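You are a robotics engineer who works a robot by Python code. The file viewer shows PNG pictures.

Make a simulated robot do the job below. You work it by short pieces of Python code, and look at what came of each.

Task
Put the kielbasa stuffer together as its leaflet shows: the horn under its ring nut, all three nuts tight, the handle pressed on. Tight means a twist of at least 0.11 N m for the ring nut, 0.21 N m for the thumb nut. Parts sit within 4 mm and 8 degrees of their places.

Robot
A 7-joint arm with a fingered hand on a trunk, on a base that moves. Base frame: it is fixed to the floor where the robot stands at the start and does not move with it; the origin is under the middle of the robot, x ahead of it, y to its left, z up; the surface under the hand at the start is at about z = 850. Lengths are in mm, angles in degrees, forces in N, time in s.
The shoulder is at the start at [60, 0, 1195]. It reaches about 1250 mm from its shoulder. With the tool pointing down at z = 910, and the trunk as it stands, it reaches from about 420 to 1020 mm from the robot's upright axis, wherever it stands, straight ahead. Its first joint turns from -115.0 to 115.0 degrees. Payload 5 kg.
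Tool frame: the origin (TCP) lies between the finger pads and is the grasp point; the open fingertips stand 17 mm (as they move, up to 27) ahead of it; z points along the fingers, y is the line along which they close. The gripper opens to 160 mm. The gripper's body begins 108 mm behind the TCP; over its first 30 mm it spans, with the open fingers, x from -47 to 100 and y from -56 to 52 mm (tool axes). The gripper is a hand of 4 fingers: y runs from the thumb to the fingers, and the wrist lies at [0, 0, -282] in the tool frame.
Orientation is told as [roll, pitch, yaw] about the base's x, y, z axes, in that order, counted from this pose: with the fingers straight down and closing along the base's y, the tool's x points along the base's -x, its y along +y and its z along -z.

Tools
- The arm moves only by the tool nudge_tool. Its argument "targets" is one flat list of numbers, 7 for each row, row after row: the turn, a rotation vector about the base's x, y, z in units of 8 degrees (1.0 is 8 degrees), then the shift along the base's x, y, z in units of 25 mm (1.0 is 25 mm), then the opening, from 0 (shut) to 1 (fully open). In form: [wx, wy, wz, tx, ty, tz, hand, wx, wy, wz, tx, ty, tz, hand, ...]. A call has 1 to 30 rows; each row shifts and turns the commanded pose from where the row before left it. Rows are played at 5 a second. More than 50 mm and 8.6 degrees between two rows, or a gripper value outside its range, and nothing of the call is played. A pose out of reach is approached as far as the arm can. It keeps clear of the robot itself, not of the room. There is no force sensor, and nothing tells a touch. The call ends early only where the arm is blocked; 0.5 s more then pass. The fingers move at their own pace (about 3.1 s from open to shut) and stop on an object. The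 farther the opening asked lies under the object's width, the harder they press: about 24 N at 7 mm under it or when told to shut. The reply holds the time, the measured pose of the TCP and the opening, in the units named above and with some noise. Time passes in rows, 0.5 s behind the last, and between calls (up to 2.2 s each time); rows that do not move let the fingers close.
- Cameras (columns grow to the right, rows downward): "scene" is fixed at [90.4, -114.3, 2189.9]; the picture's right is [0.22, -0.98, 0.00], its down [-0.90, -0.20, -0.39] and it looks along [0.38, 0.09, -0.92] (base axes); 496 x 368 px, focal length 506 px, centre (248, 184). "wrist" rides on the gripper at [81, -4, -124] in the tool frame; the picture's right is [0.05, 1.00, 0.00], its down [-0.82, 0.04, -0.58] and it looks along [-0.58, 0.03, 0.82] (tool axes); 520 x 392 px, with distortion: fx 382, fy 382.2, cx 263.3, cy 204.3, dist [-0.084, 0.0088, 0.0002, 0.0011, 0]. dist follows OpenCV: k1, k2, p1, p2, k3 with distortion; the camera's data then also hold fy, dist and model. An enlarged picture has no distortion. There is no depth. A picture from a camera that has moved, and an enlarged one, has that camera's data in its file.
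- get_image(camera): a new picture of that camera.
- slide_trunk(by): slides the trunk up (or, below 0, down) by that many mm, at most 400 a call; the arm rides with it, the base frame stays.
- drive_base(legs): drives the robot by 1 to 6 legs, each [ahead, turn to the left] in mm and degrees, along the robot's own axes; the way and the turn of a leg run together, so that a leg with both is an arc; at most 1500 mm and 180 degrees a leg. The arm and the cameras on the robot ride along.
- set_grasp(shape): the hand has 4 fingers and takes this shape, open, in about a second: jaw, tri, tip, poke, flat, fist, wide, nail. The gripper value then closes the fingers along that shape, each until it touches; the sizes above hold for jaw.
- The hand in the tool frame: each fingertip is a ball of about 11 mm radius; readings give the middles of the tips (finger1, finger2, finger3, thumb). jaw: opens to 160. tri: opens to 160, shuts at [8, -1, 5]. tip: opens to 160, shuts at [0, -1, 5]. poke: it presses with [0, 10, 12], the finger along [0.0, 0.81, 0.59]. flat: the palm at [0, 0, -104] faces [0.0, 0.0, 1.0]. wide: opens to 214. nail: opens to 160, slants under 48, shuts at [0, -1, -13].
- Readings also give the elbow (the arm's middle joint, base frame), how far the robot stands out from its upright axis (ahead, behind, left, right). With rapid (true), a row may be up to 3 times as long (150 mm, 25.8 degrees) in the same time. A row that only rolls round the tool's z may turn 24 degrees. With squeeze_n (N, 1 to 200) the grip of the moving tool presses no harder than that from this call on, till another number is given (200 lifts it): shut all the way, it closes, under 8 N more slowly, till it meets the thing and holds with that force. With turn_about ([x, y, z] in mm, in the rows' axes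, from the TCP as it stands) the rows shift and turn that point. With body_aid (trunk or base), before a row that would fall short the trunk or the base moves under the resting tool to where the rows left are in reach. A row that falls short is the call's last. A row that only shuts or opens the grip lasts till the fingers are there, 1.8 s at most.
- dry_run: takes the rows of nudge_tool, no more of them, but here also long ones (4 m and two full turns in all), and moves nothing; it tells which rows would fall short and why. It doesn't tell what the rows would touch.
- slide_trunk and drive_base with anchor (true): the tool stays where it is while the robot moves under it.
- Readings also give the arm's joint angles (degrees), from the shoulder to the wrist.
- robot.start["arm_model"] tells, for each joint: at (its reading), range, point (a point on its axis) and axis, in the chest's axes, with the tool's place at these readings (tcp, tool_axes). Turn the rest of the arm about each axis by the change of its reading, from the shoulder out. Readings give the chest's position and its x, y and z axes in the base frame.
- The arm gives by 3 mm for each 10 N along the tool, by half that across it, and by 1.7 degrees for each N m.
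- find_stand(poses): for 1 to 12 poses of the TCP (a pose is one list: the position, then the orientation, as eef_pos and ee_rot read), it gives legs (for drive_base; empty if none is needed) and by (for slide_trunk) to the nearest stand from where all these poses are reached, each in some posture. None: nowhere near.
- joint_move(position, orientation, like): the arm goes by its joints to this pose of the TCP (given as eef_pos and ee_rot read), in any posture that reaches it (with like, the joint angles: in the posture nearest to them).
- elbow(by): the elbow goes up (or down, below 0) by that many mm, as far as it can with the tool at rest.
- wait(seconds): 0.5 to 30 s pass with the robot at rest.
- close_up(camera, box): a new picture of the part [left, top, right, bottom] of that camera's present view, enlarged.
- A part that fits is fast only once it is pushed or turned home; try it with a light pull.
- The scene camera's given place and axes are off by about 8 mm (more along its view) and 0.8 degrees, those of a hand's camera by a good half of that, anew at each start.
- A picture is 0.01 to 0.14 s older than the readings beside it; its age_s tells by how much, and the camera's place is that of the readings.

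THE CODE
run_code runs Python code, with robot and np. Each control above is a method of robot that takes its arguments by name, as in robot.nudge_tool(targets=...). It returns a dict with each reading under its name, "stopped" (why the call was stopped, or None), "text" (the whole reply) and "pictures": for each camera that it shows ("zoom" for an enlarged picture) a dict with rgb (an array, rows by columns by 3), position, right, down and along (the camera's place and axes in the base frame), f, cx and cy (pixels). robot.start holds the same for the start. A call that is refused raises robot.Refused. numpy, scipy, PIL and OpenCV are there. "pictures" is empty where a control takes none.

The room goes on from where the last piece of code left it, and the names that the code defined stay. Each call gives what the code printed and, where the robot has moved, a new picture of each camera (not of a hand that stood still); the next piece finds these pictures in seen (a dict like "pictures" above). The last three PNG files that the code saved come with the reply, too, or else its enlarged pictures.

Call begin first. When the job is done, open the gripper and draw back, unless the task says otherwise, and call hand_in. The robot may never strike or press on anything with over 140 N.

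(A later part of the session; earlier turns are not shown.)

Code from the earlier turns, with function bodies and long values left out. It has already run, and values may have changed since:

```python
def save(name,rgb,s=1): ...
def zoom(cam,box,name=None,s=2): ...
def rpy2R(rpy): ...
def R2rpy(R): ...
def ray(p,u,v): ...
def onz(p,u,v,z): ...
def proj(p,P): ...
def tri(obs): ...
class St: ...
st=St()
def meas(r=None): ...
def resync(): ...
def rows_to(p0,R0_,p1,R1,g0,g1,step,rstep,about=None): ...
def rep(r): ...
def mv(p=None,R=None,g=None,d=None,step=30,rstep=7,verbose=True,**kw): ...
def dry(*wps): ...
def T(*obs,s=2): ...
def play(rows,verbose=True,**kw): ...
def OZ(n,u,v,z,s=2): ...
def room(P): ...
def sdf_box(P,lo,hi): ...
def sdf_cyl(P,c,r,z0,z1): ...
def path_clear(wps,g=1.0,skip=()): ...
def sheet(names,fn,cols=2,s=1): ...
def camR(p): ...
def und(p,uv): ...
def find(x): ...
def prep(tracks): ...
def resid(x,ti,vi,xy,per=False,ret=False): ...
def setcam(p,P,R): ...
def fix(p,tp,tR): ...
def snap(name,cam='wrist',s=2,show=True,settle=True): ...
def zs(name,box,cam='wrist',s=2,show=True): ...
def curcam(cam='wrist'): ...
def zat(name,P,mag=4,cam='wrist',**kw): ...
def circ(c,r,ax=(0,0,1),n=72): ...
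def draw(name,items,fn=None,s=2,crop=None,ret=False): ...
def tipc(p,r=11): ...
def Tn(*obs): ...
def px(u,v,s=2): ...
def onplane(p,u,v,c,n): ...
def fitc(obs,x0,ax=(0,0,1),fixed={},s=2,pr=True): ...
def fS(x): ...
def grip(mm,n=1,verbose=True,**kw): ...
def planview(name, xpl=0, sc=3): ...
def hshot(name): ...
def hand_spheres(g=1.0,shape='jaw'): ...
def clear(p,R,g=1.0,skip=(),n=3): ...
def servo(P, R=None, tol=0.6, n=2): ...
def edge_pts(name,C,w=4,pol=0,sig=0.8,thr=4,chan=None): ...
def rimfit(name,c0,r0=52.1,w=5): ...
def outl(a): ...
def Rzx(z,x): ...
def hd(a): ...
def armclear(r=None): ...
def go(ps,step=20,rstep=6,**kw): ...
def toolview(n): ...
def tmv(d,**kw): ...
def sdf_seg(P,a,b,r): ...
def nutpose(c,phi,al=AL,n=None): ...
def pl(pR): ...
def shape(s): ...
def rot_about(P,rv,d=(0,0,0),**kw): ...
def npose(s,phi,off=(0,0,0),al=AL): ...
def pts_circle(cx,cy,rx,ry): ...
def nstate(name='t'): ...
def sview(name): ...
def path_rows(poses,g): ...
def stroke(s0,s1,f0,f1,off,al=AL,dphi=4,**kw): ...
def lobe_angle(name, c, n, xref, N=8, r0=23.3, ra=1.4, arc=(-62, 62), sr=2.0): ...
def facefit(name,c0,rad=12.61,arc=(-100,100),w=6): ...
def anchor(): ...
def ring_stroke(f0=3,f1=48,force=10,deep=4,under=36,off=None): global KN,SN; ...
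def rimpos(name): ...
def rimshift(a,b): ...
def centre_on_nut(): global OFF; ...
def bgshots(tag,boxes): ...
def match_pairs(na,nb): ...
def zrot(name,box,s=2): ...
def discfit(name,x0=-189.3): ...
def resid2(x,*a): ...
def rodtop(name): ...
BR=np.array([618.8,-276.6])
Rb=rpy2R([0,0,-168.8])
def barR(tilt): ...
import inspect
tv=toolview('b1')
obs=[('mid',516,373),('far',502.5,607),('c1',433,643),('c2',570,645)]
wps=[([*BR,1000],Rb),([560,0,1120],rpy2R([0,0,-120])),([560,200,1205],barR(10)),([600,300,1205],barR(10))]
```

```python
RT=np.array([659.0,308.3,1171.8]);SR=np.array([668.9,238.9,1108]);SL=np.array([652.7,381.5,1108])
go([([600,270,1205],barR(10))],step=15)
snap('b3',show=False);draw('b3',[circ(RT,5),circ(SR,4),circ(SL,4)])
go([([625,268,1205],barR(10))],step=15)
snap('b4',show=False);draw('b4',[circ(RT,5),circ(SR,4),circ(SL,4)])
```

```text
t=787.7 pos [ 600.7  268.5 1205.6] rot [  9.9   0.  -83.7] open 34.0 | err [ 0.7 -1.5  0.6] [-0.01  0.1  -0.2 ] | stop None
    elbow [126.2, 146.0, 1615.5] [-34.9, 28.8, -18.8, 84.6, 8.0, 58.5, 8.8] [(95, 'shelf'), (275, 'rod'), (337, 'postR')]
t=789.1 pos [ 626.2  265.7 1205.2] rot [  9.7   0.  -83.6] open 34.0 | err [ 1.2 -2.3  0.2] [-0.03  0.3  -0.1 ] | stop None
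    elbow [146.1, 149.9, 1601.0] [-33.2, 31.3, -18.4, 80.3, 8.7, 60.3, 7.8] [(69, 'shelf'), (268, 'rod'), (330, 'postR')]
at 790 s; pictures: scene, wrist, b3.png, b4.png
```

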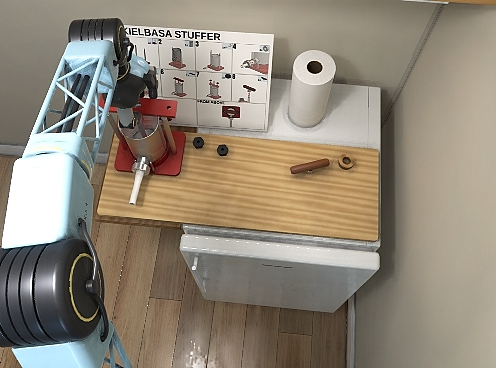

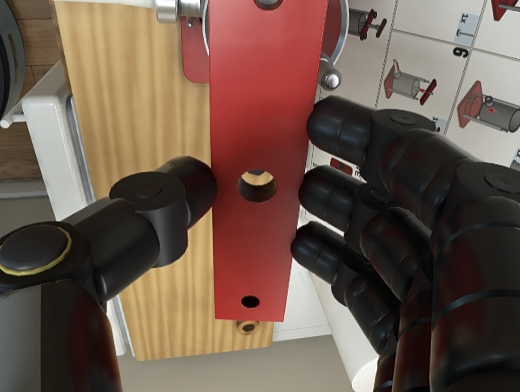

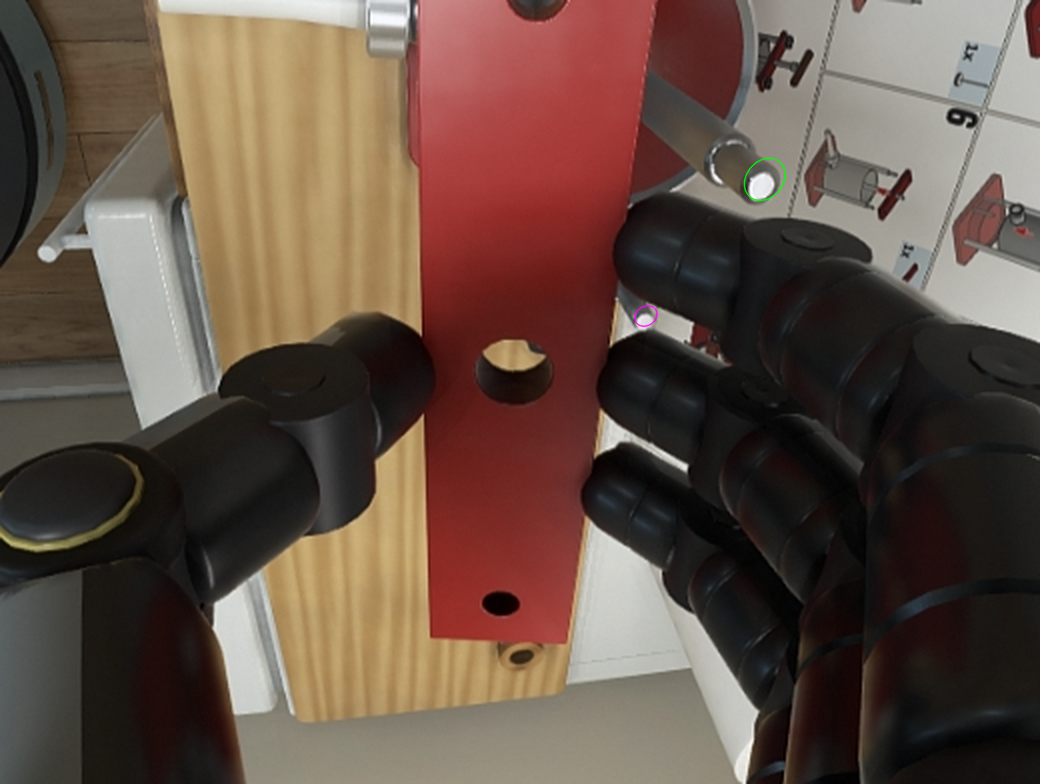

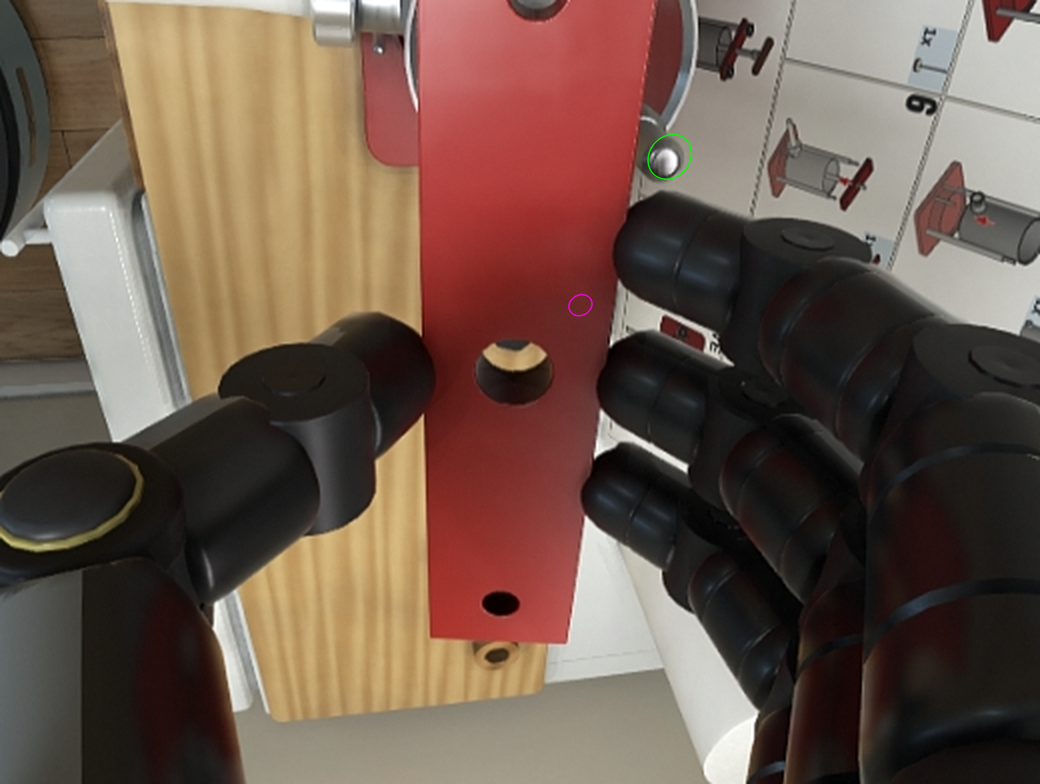

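```python
print(OZ('b3',761,185,1171.8),OZ('b4',664,160,1171.8),T(('b3',761,185),('b4',664,160)),OZ('b3',645,319,1108))
tv=toolview('b4')
for z in (5,5.5,6): print(z,OZ(tv,514,372,z),OZ(tv,500.5,603,z),OZ(tv,431,637,z),OZ(tv,567,643,z),OZ(tv,538,20,z))
def place(pt,P,R,n=2,step=8,verbose=True,rstep=3):
    # bring tool point pt to base point P, correcting by measured pose
    pt=np.array(pt,float);P=np.array(P,float)
    tp,tR=meas();e=tp-st.p
    r=mv(P-R@pt-e*0.8,R,step=step,rstep=rstep,verbose=False)
    if r['stopped']: return r
    for i in range(n-1):
        st.last=robot.wait(seconds=0.5);tp,tR=meas();err=P-(tp+tR@pt)
        if np.linalg.norm(err)>0.5: r=mv(d=err*0.8,verbose=False)
    tp,tR=meas()
    if verbose: print('pt at',np.round(tp+tR@pt,1),'cmd',np.round(st.p+st.R@pt,1),R2rpy(tR),st.last['opening'])
    return r
```

```text
[ 658.65  306.85 1171.8 ] [ 657.98  307.42 1171.8 ] (array([ 656.2 ,  308.27, 1175.99]), [0.24, 0.24]) [ 669.11  237.57 1108.  ]
5 [ 0.85 -0.26  5.  ] [-70.96  -0.16   5.  ] [-86.09 -18.66   5.  ] [-86.65  18.85   5.  ] [68.02  0.08  5.  ]
5.5 [ 0.53 -0.25  5.5 ] [-71.54  -0.15   5.5 ] [-86.73 -18.71   5.5 ] [-87.29  18.94   5.5 ] [67.95  0.09  5.5 ]
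6 [ 0.22 -0.23  6.  ] [-72.12  -0.14   6.  ] [-87.37 -18.77   6.  ] [-87.93  19.02   6.  ] [67.89  0.11  6.  ]
at 790 s; pictures: none, as the robot has not moved
```

```python
HB=np.array([0.3,-0.2,19.3]);HM=np.array([0.3,-0.2,12.5]);RT=np.array([658.6,307.5,1171.8])
place(HB,RT+[0,0,12],barR(10),step=10);print(armclear())
place(HB,RT+[0,0,4],barR(10),step=4);print(armclear())
snap('b5',show=False);draw('b5',[circ(RT,5),circ(SR,4),circ(SL,4)])
zs('b5z',[195,135,195+130,135+98],show=False);draw('b5z',[circ(RT,5)])
```

```text
pt at [ 657.7  305.5 1184.3] cmd [ 657.2  308.1 1184. ] [  9.7   0.  -83.7] 34.0
[(36, 'shelf'), (257, 'rod'), (326, 'bwall')]
pt at [ 658.2  307.9 1173.8] cmd [ 658.6  308.9 1174.4] [  9.7   0.  -83.7] 34.0
[(37, 'shelf'), (246, 'rod'), (317, 'postL')]
at 795 s; pictures: scene, wrist, b5.png, b5z.png
```

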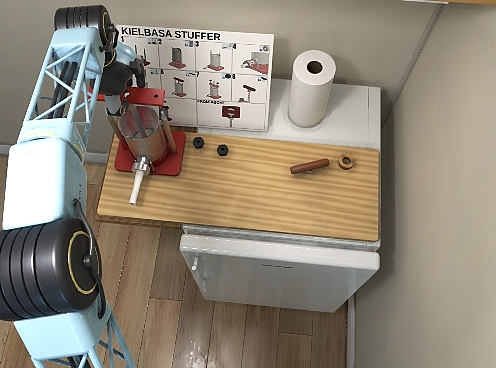

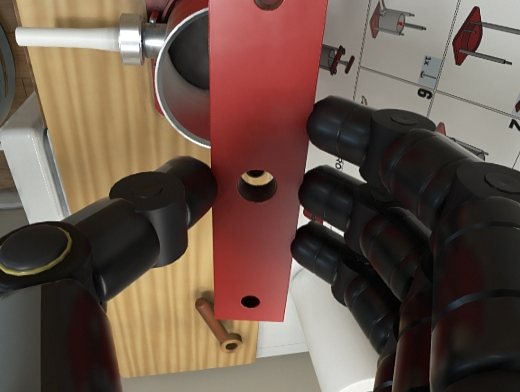

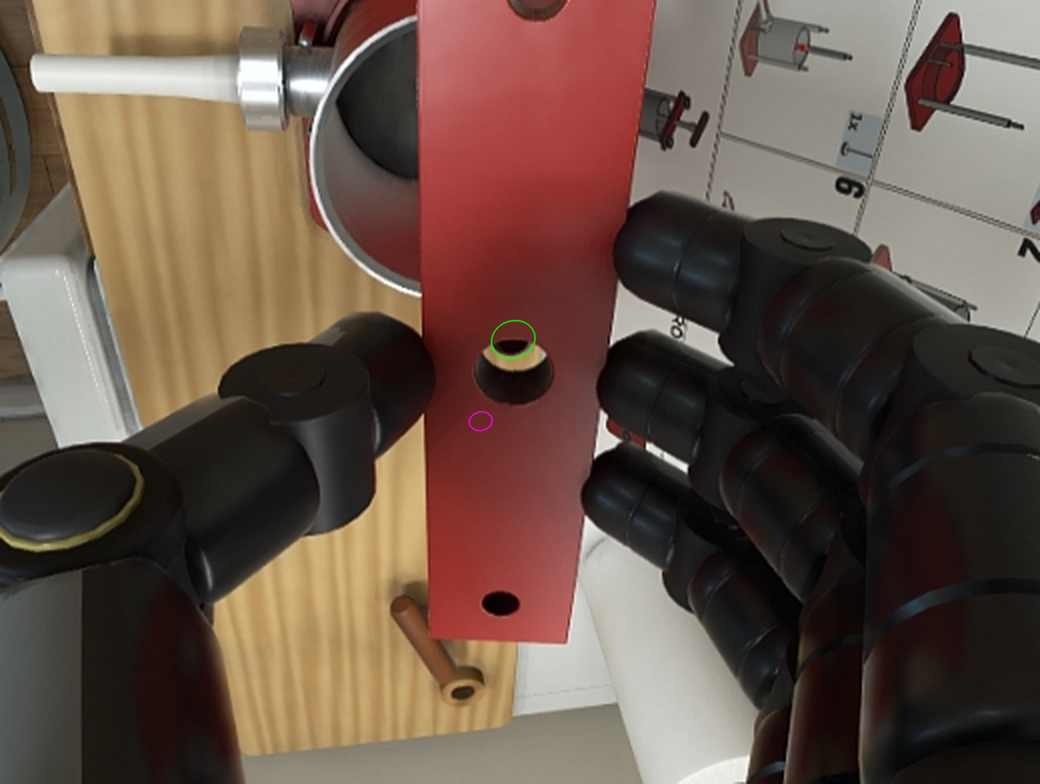

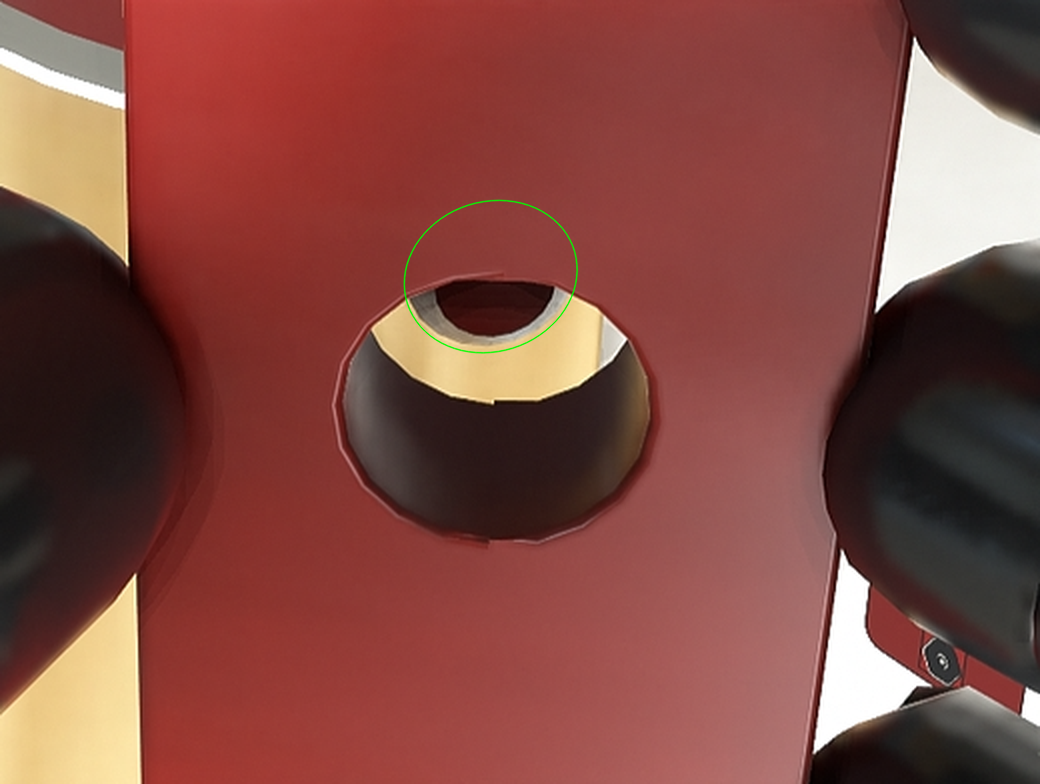

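```python
place(HM,[RT[0],RT[1],1171],barR(9),step=3,n=1);print(armclear())
place(HM,[RT[0],RT[1],1162],barR(7),step=3,n=2,rstep=1);print(armclear())
snap('b6',show=False);draw('b6',[circ(RT,5),circ(SR,4),circ(SL,4)])
zs('b6z',[195,135,195+130,135+98],show=False);draw('b6z',[circ(RT,5),circ(RT-[0,0,19],6.5)])
```

```text
pt at [ 659.6  306.9 1173.3] cmd [ 658.8  308.2 1171.3] [  8.7  -0.2 -83.6] 34.0
[(31, 'shelf'), (239, 'rod'), (310, 'postL')]
pt at [ 658.5  306.8 1160.9] cmd [ 658.   307.3 1161.1] [  6.9  -0.4 -83.6] 34.0
[(27, 'shelf'), (227, 'rod'), (298, 'postL')]
at 799 s; pictures: scene, wrist, b6.png, b6z.png
```

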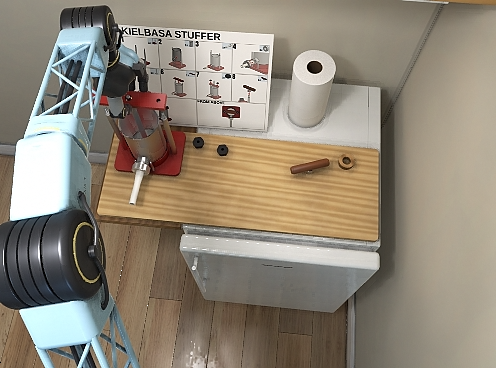

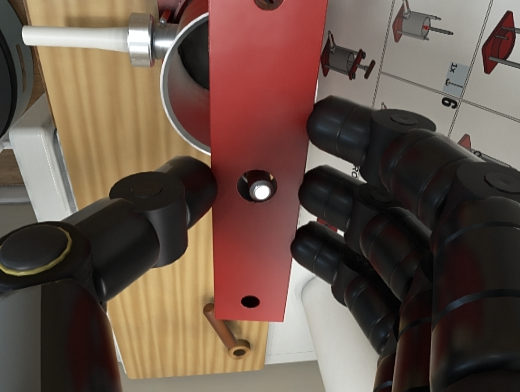

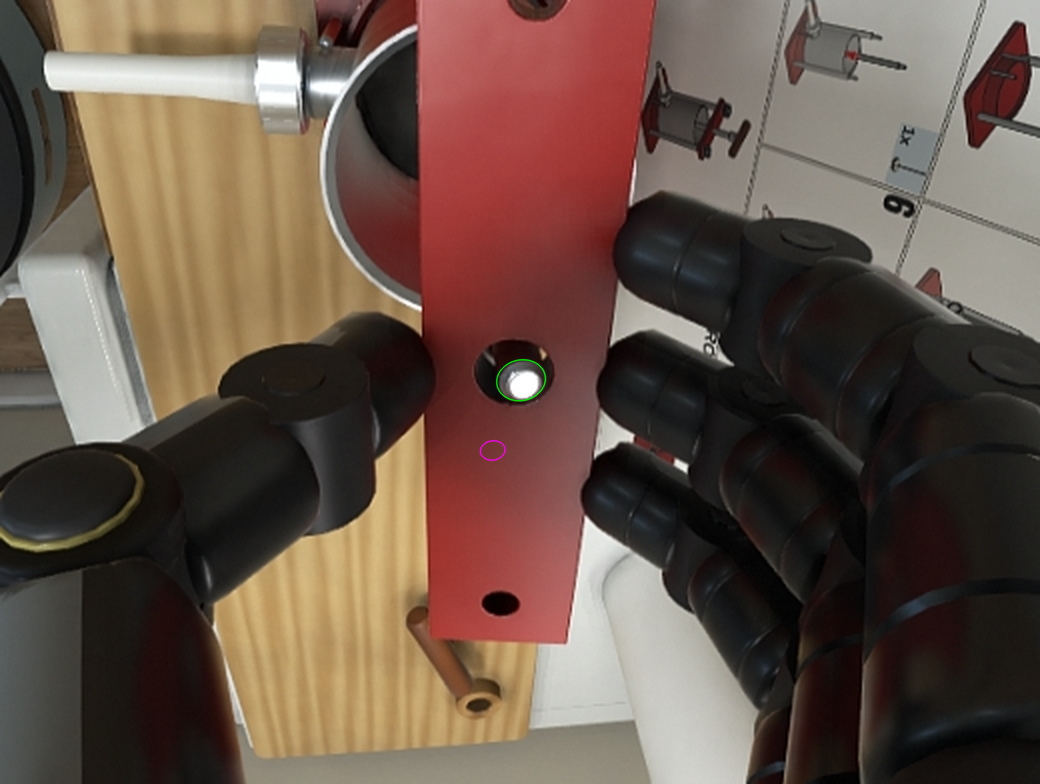

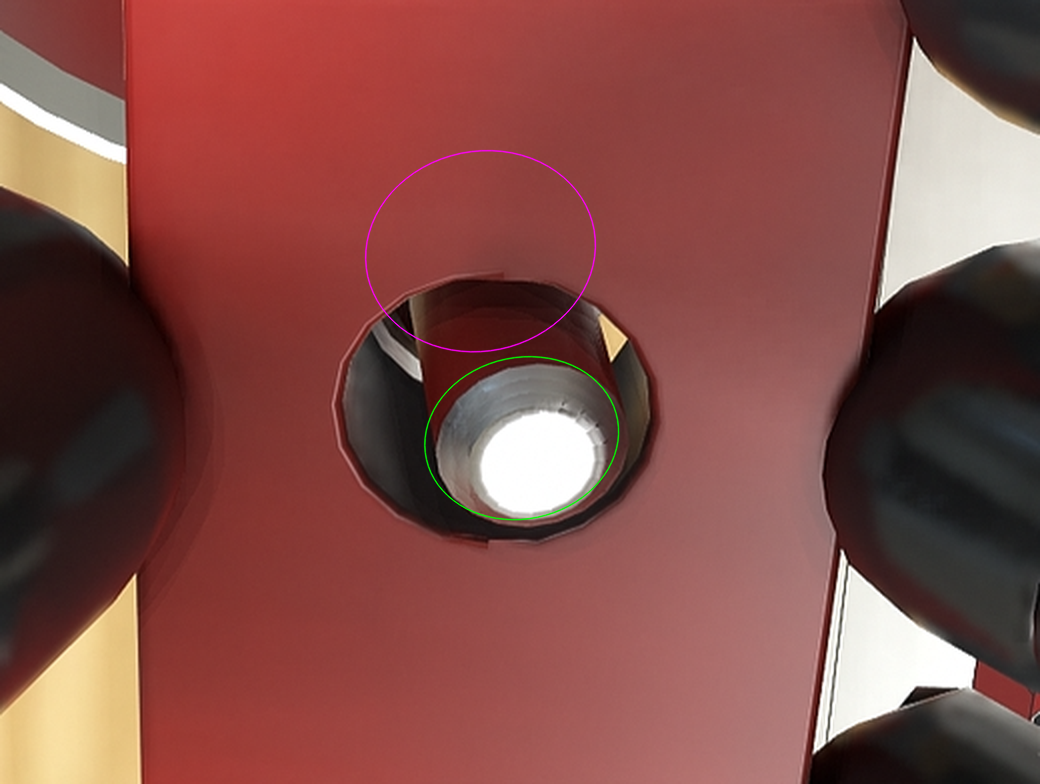

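```python
for z,t in [(1154,5.5),(1146,4),(1136,2),(1126,0)]:
    r=place(HM,[659.0,307.7,z],barR(t),step=3,n=1,rstep=1);print(armclear())
    if r['stopped']: break
snap('b7',show=False);draw('b7',[circ(RT,5),circ(SR,4),circ(SL,4)])
zs('b7s',[85,75,85+110,75+82],'scene',show=False);draw('b7s',[circ(RT,5),circ(SR,4),circ(SL,4)])
```

```text
pt at [ 659.2  309.  1154.1] cmd [ 658.6  307.8 1154.2] [  5.6  -0.1 -83.5] 34.0
[(23, 'shelf'), (220, 'rod'), (291, 'postR')]
pt at [ 658.9  306.8 1147.1] cmd [ 658.6  306.8 1146.1] [  4.1   0.2 -83.6] 34.0
[(21, 'shelf'), (213, 'rod'), (284, 'postR')]
pt at [ 659.9  307.3 1135.8] cmd [ 658.8  307.7 1135.2] [  1.9  -0.2 -83.6] 34.0
[(20, 'shelf'), (202, 'rod'), (273, 'postR')]
pt at [ 658.1  306.7 1126.6] cmd [ 658.1  308.  1125.5] [ -0.1  -0.2 -83.6] 34.0
[(23, 'shelf'), (193, 'rod'), (264, 'postR')]
at 804 s; pictures: scene, wrist, b7.png, b7s.png
```

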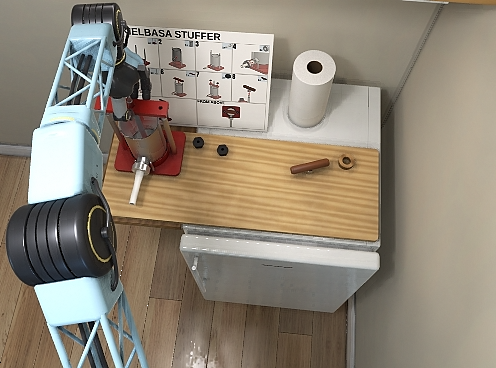

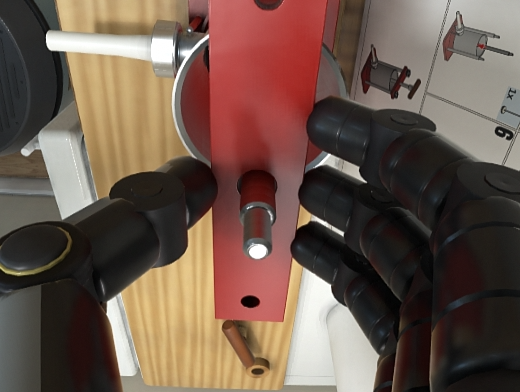

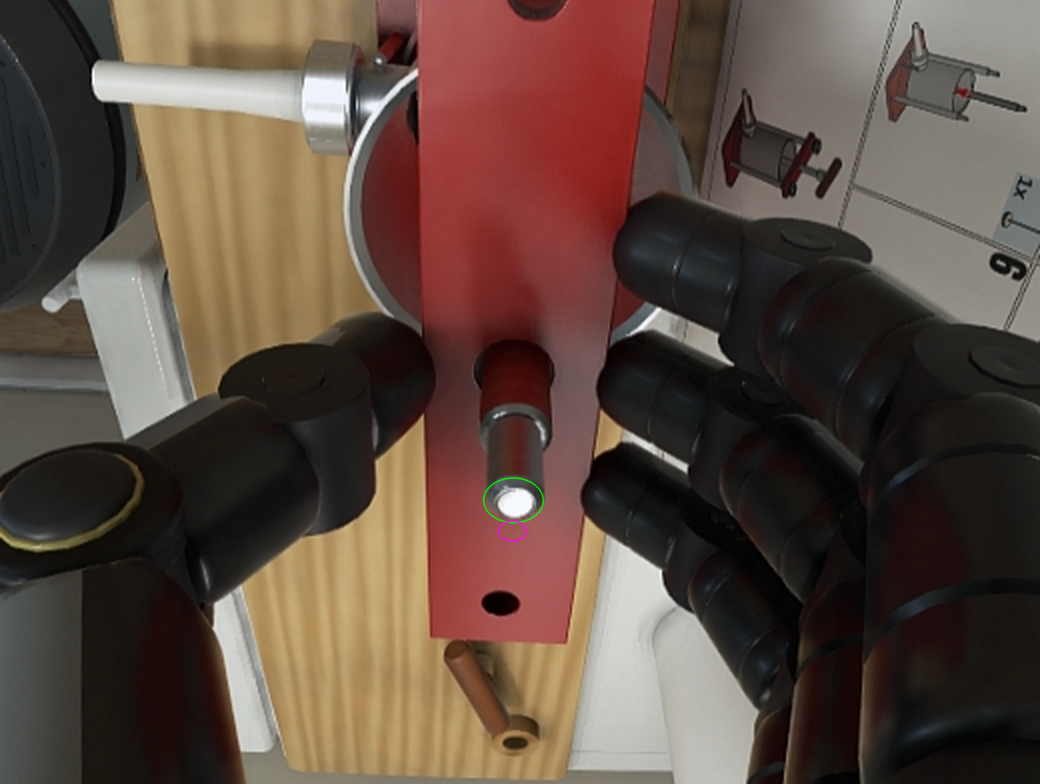

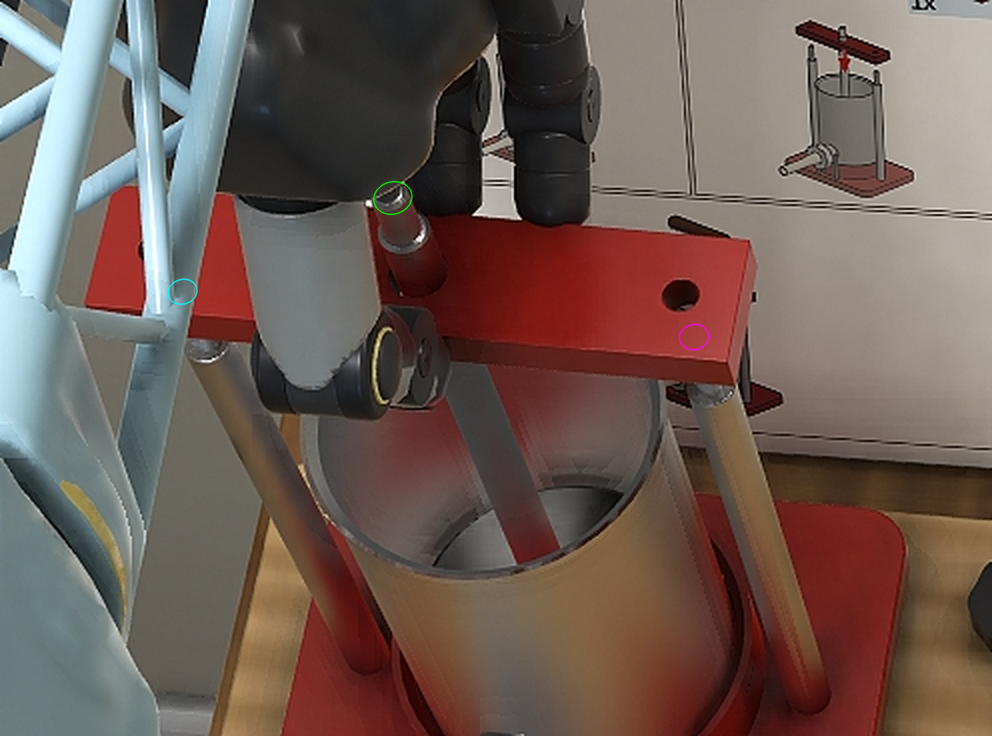

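```python
p0,R0=st.p.copy(),st.R.copy()
rot_about(st.p+st.R@HM,[0,0,28],rstep=4);print(armclear())
snap('b8',show=False);draw('b8',[circ(RT,5),circ(SR,4),circ(SL,4)])
zat('b8r',SR,5,show=False);draw('b8r',[circ(SR,4),circ(SR-[0,0,26.2],7)])
zat('b8l',SL,5,show=False);draw('b8l',[circ(SL,4),circ(SL-[0,0,26.2],7)])
print(meas())
```

```text
t=806.4 pos [ 660.3  307.3 1139.8] rot [ -0.3  -0.4 -55.2] open 34.0 | err [ 1.84 -0.56  1.8 ] [ -0.42  -0.35 -83.2 ] | stop None
[(21, 'shelf'), (194, 'rod'), (265, 'postL')]
(array([ 660.1,  307.3, 1139.9]), array([[ 0.75,  0.66, -0.  ],
       [ 0.66, -0.75, -0.01],
       [-0.01,  0.01, -1.  ]]))
at 807 s; pictures: scene, wrist, b8.png, b8r.png, b8l.png
```

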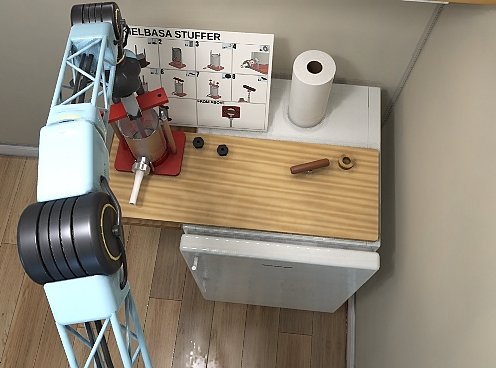

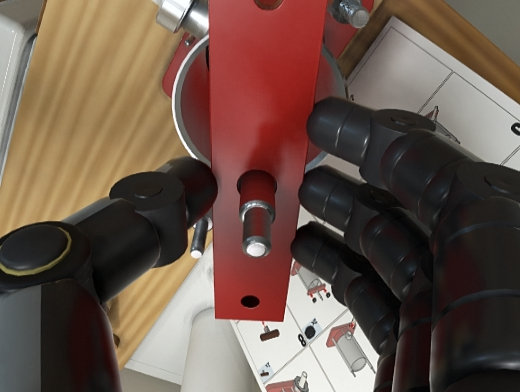

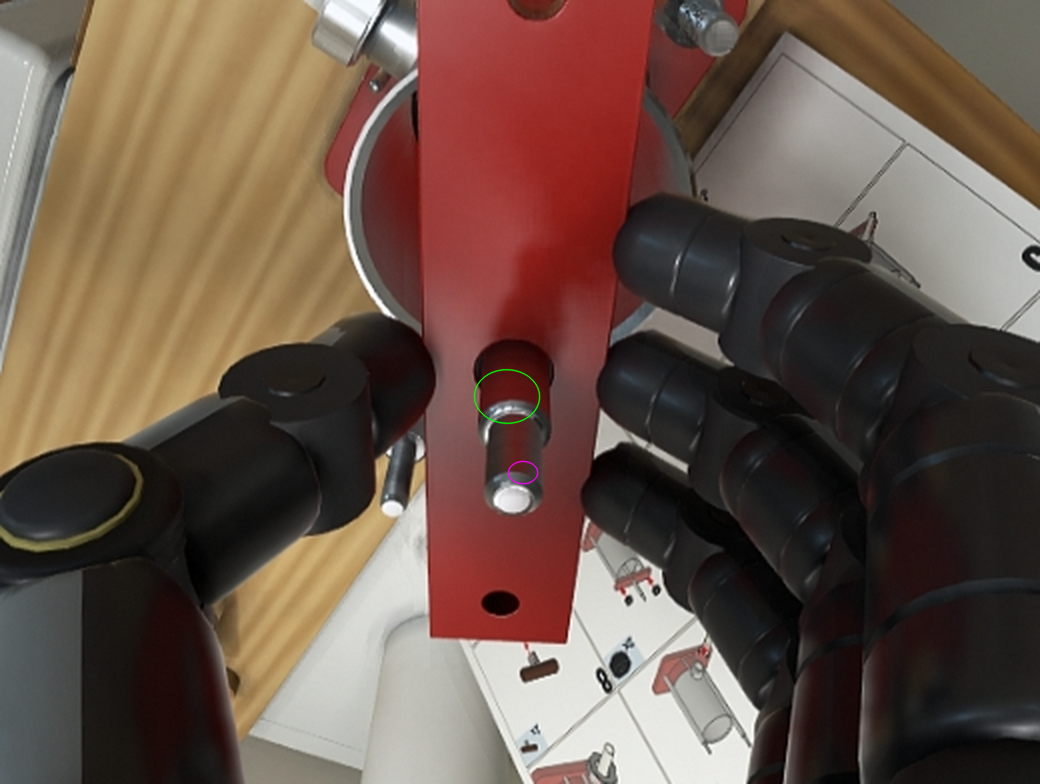

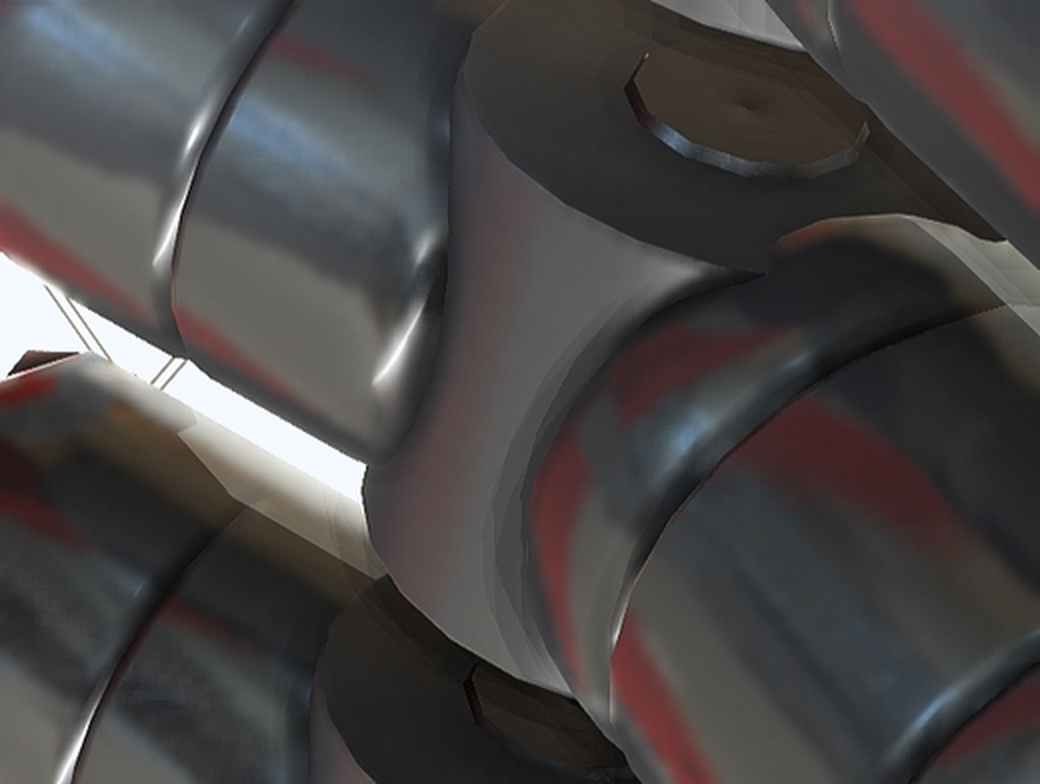

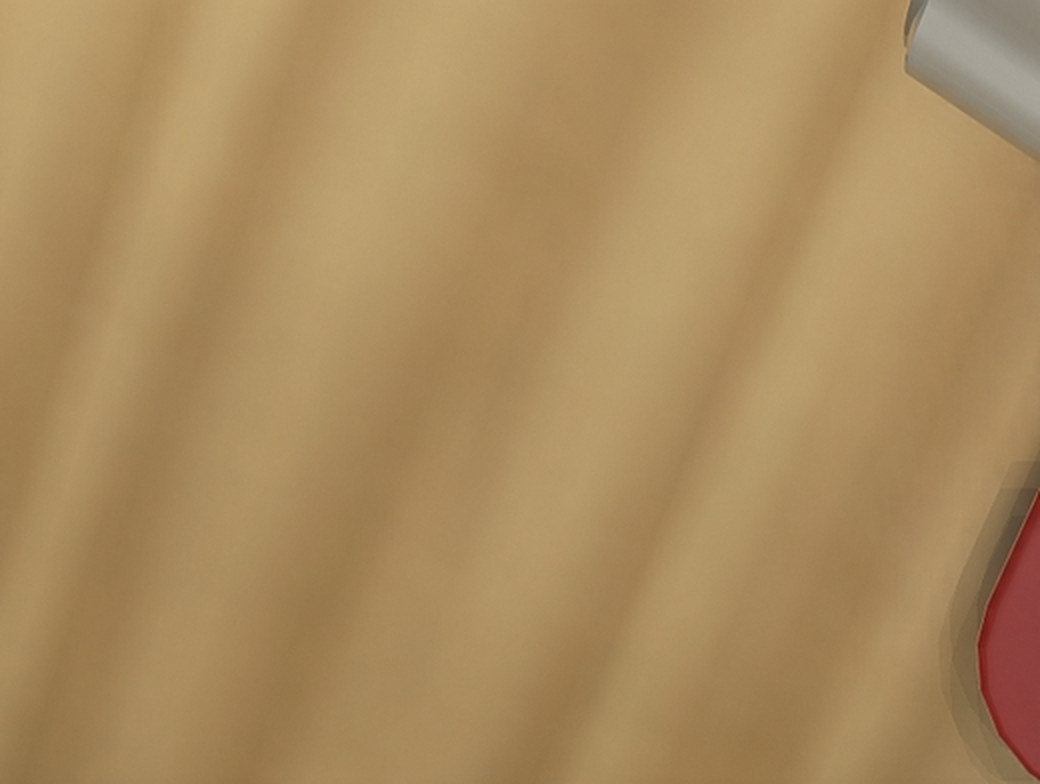

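```python
Rbar0=R0.copy();pbar0=p0.copy()
R0=np.diag([-1.,1.,-1.])
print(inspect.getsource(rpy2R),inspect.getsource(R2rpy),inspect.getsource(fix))
print(R2rpy(st.R),R2rpy(Rbar0),st.last['ee_rot'])
snap('b8',show=False);draw('b8',[circ(RT,5),circ(SR,4),circ(SL,4)])
zat('b8r',SR,5,show=False);draw('b8r',[circ(SR,4),circ(SR-[0,0,26.2],7)])
zat('b8l',SL,5,show=False);draw('b8l',[circ(SL,4),circ(SL-[0,0,26.2],7)])
print(meas())
```

```text
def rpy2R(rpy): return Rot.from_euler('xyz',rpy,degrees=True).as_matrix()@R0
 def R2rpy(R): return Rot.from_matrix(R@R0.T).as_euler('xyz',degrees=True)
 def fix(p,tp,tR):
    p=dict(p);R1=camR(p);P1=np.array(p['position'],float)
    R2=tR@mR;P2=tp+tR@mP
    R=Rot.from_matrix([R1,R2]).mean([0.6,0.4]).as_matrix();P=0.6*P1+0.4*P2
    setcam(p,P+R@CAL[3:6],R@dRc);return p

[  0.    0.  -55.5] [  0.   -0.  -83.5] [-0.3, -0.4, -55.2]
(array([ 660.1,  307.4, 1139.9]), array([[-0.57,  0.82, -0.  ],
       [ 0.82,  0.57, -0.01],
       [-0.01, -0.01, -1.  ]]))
at 807 s; pictures: scene, wrist, b8.png, b8r.png, b8l.png
```

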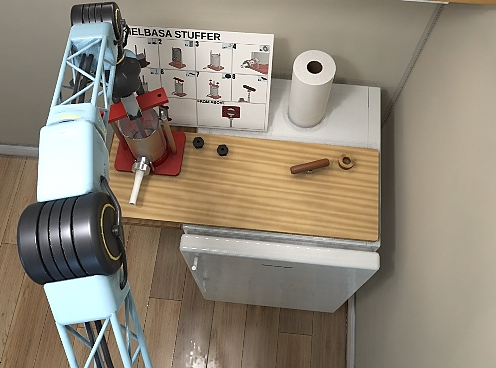

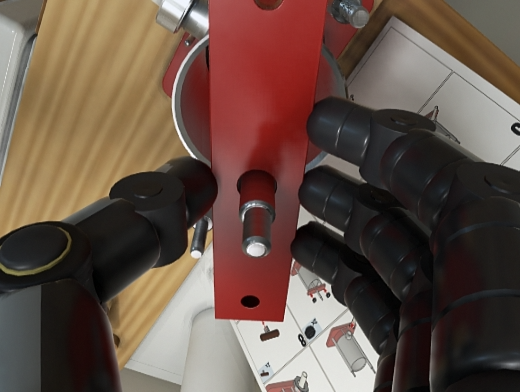

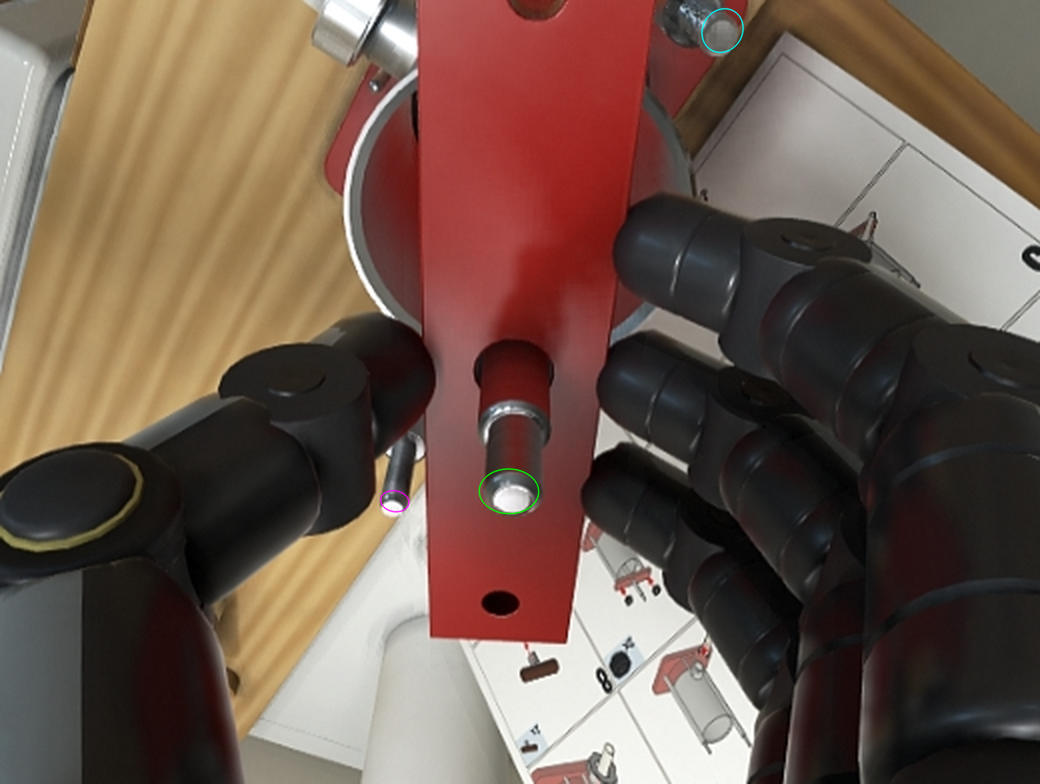

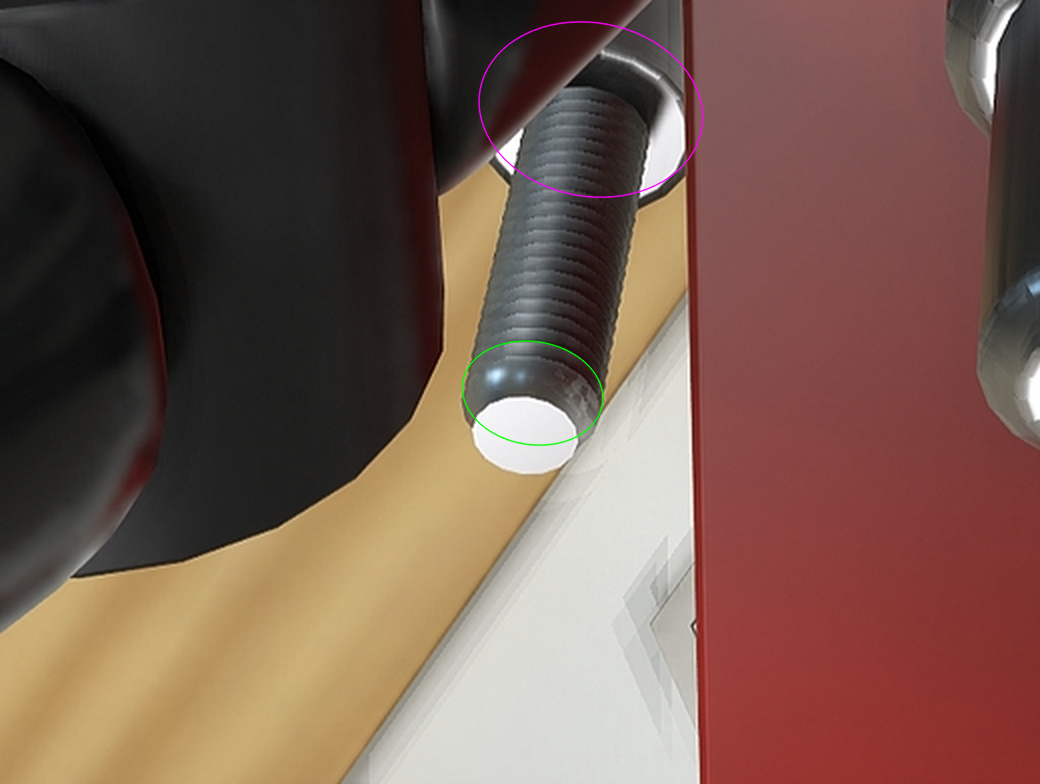

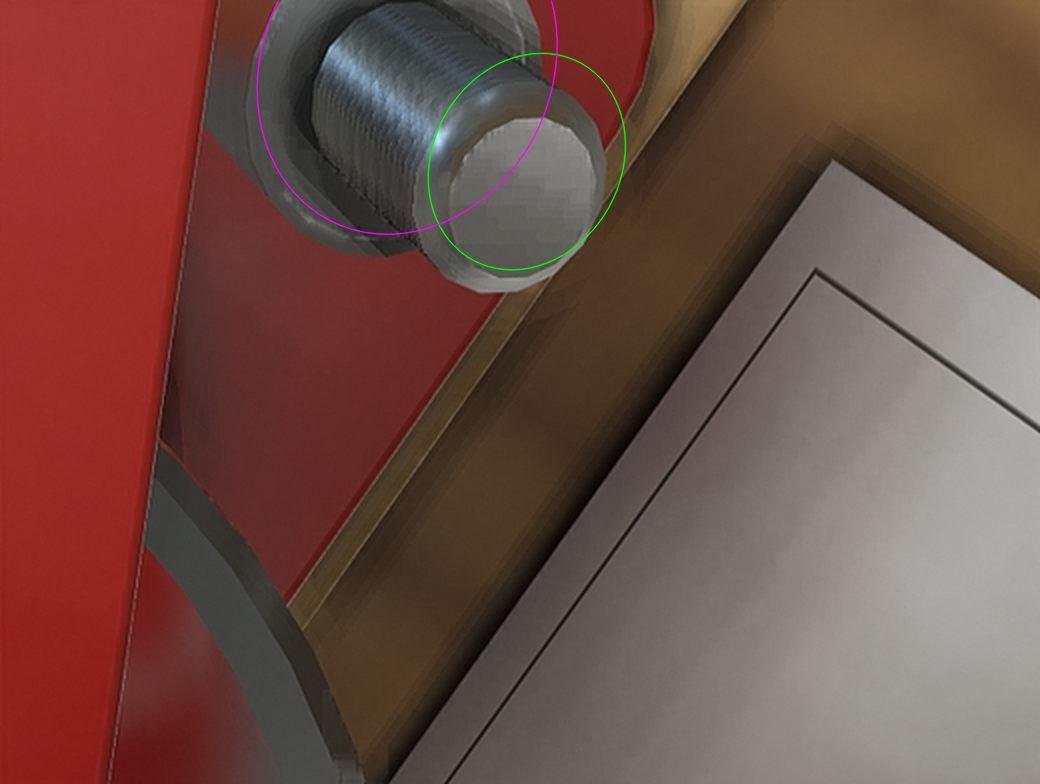

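```python
for z in (1108,1109,1110):
    a=OZ('b8r',524,435,z);b=OZ('b8l',524,197,z);a2=OZ('b8',393,507,z);b2=OZ('b8',720,37,z)
    print(z,a,b,a2,b2,'d',np.linalg.norm(a-b).round(1),np.linalg.norm(a2-b2).round(1),'mid',(a+b)/2,(a2+b2)/2,'ang',np.degrees(np.arctan2(*(b-a)[1::-1])).round(2),np.degrees(np.arctan2(*(b2-a2)[1::-1])).round(2))
print('shoulder',OZ('b8r',588,131,1081.8),OZ('b8l',395,85,1081.8))
tv=toolview('b8');tp,tR=meas()
for n,u,v in [('mid',514,372),('far',500.5,603)]: 
    q=OZ(tv,u,v,5.8);print(n,q,tp+tR@q,OZ('b8',u,v,1134))
print('rod',OZ('b8',512,498,1172.8))
```

```text
1108 [ 670.27  235.86 1108.  ] [ 653.57  380.57 1108.  ] [ 669.88  236.68 1108.  ] [ 653.27  380.38 1108.  ] d 145.7 144.7 mid [ 661.92  308.21 1108.  ] [ 661.57  308.53 1108.  ] ang 96.58 96.59
1109 [ 669.88  236.73 1109.  ] [ 653.28  380.54 1109.  ] [ 669.49  237.55 1109.  ] [ 652.98  380.36 1109.  ] d 144.8 143.8 mid [ 661.58  308.64 1109.  ] [ 661.24  308.95 1109.  ] ang 96.58 96.59
1110 [ 669.49  237.61 1110.  ] [ 653.    380.52 1110.  ] [ 669.11  238.42 1110.  ] [ 652.7   380.33 1110.  ] d 143.9 142.9 mid [ 661.25  309.07 1110.  ] [ 660.9   309.38 1110.  ] ang 96.58 96.59
shoulder [ 669.67  237.42 1081.8 ] [ 652.72  380.75 1081.8 ]
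mid [ 0.34 -0.24  5.8 ] [ 659.71  307.5  1134.1 ] [ 659.26  307.45 1134.  ]
far [-71.89  -0.14   5.8 ] [ 700.91  248.17 1134.6 ] [ 700.76  247.68 1134.  ]
rod [ 659.44  307.4  1172.8 ]
at 807 s; pictures: none, as the robot has not moved
```

```python
SR=np.array([669.5,237.6,1109.3]);SL=np.array([653.0,380.4,1109.3])
Rbar=rpy2R([0,0,-83.4])
rot_about(st.p+st.R@HM,[0,0,-27.9],rstep=4)
place(HM,[661.2,309.0,1122],Rbar,step=3,n=2)
place(HM,[661.2,309.0,1118],Rbar,step=2,n=2)
snap('b9',show=False);draw('b9',[circ(SR,4),circ(SL,4)])
zs('b9z',[225,0,225+87,65.5],show=False);draw('b9z',[circ(SL,4),circ(SL,3)])
zs('b9s',[85,75,85+110,75+82],'scene',show=False);draw('b9s',[circ(SR,4),circ(SL,4)])
```

```text
t=809.0 pos [ 659.   305.7 1140.3] rot [ -0.4  -0.2 -83.2] open 34.0 | err [ 0.64 -2.02  2.3 ] [-0.25  0.37  0.2 ] | stop None
pt at [ 661.8  308.6 1122.5] cmd [ 660.9  310.2 1120.1] [ -0.4  -0.2 -83.3] 34.0
pt at [ 660.9  308.8 1118.5] cmd [ 660.6  309.2 1117. ] [ -0.4  -0.2 -83.3] 34.0
at 813 s; pictures: scene, wrist, b9.png, b9z.png, b9s.png
```

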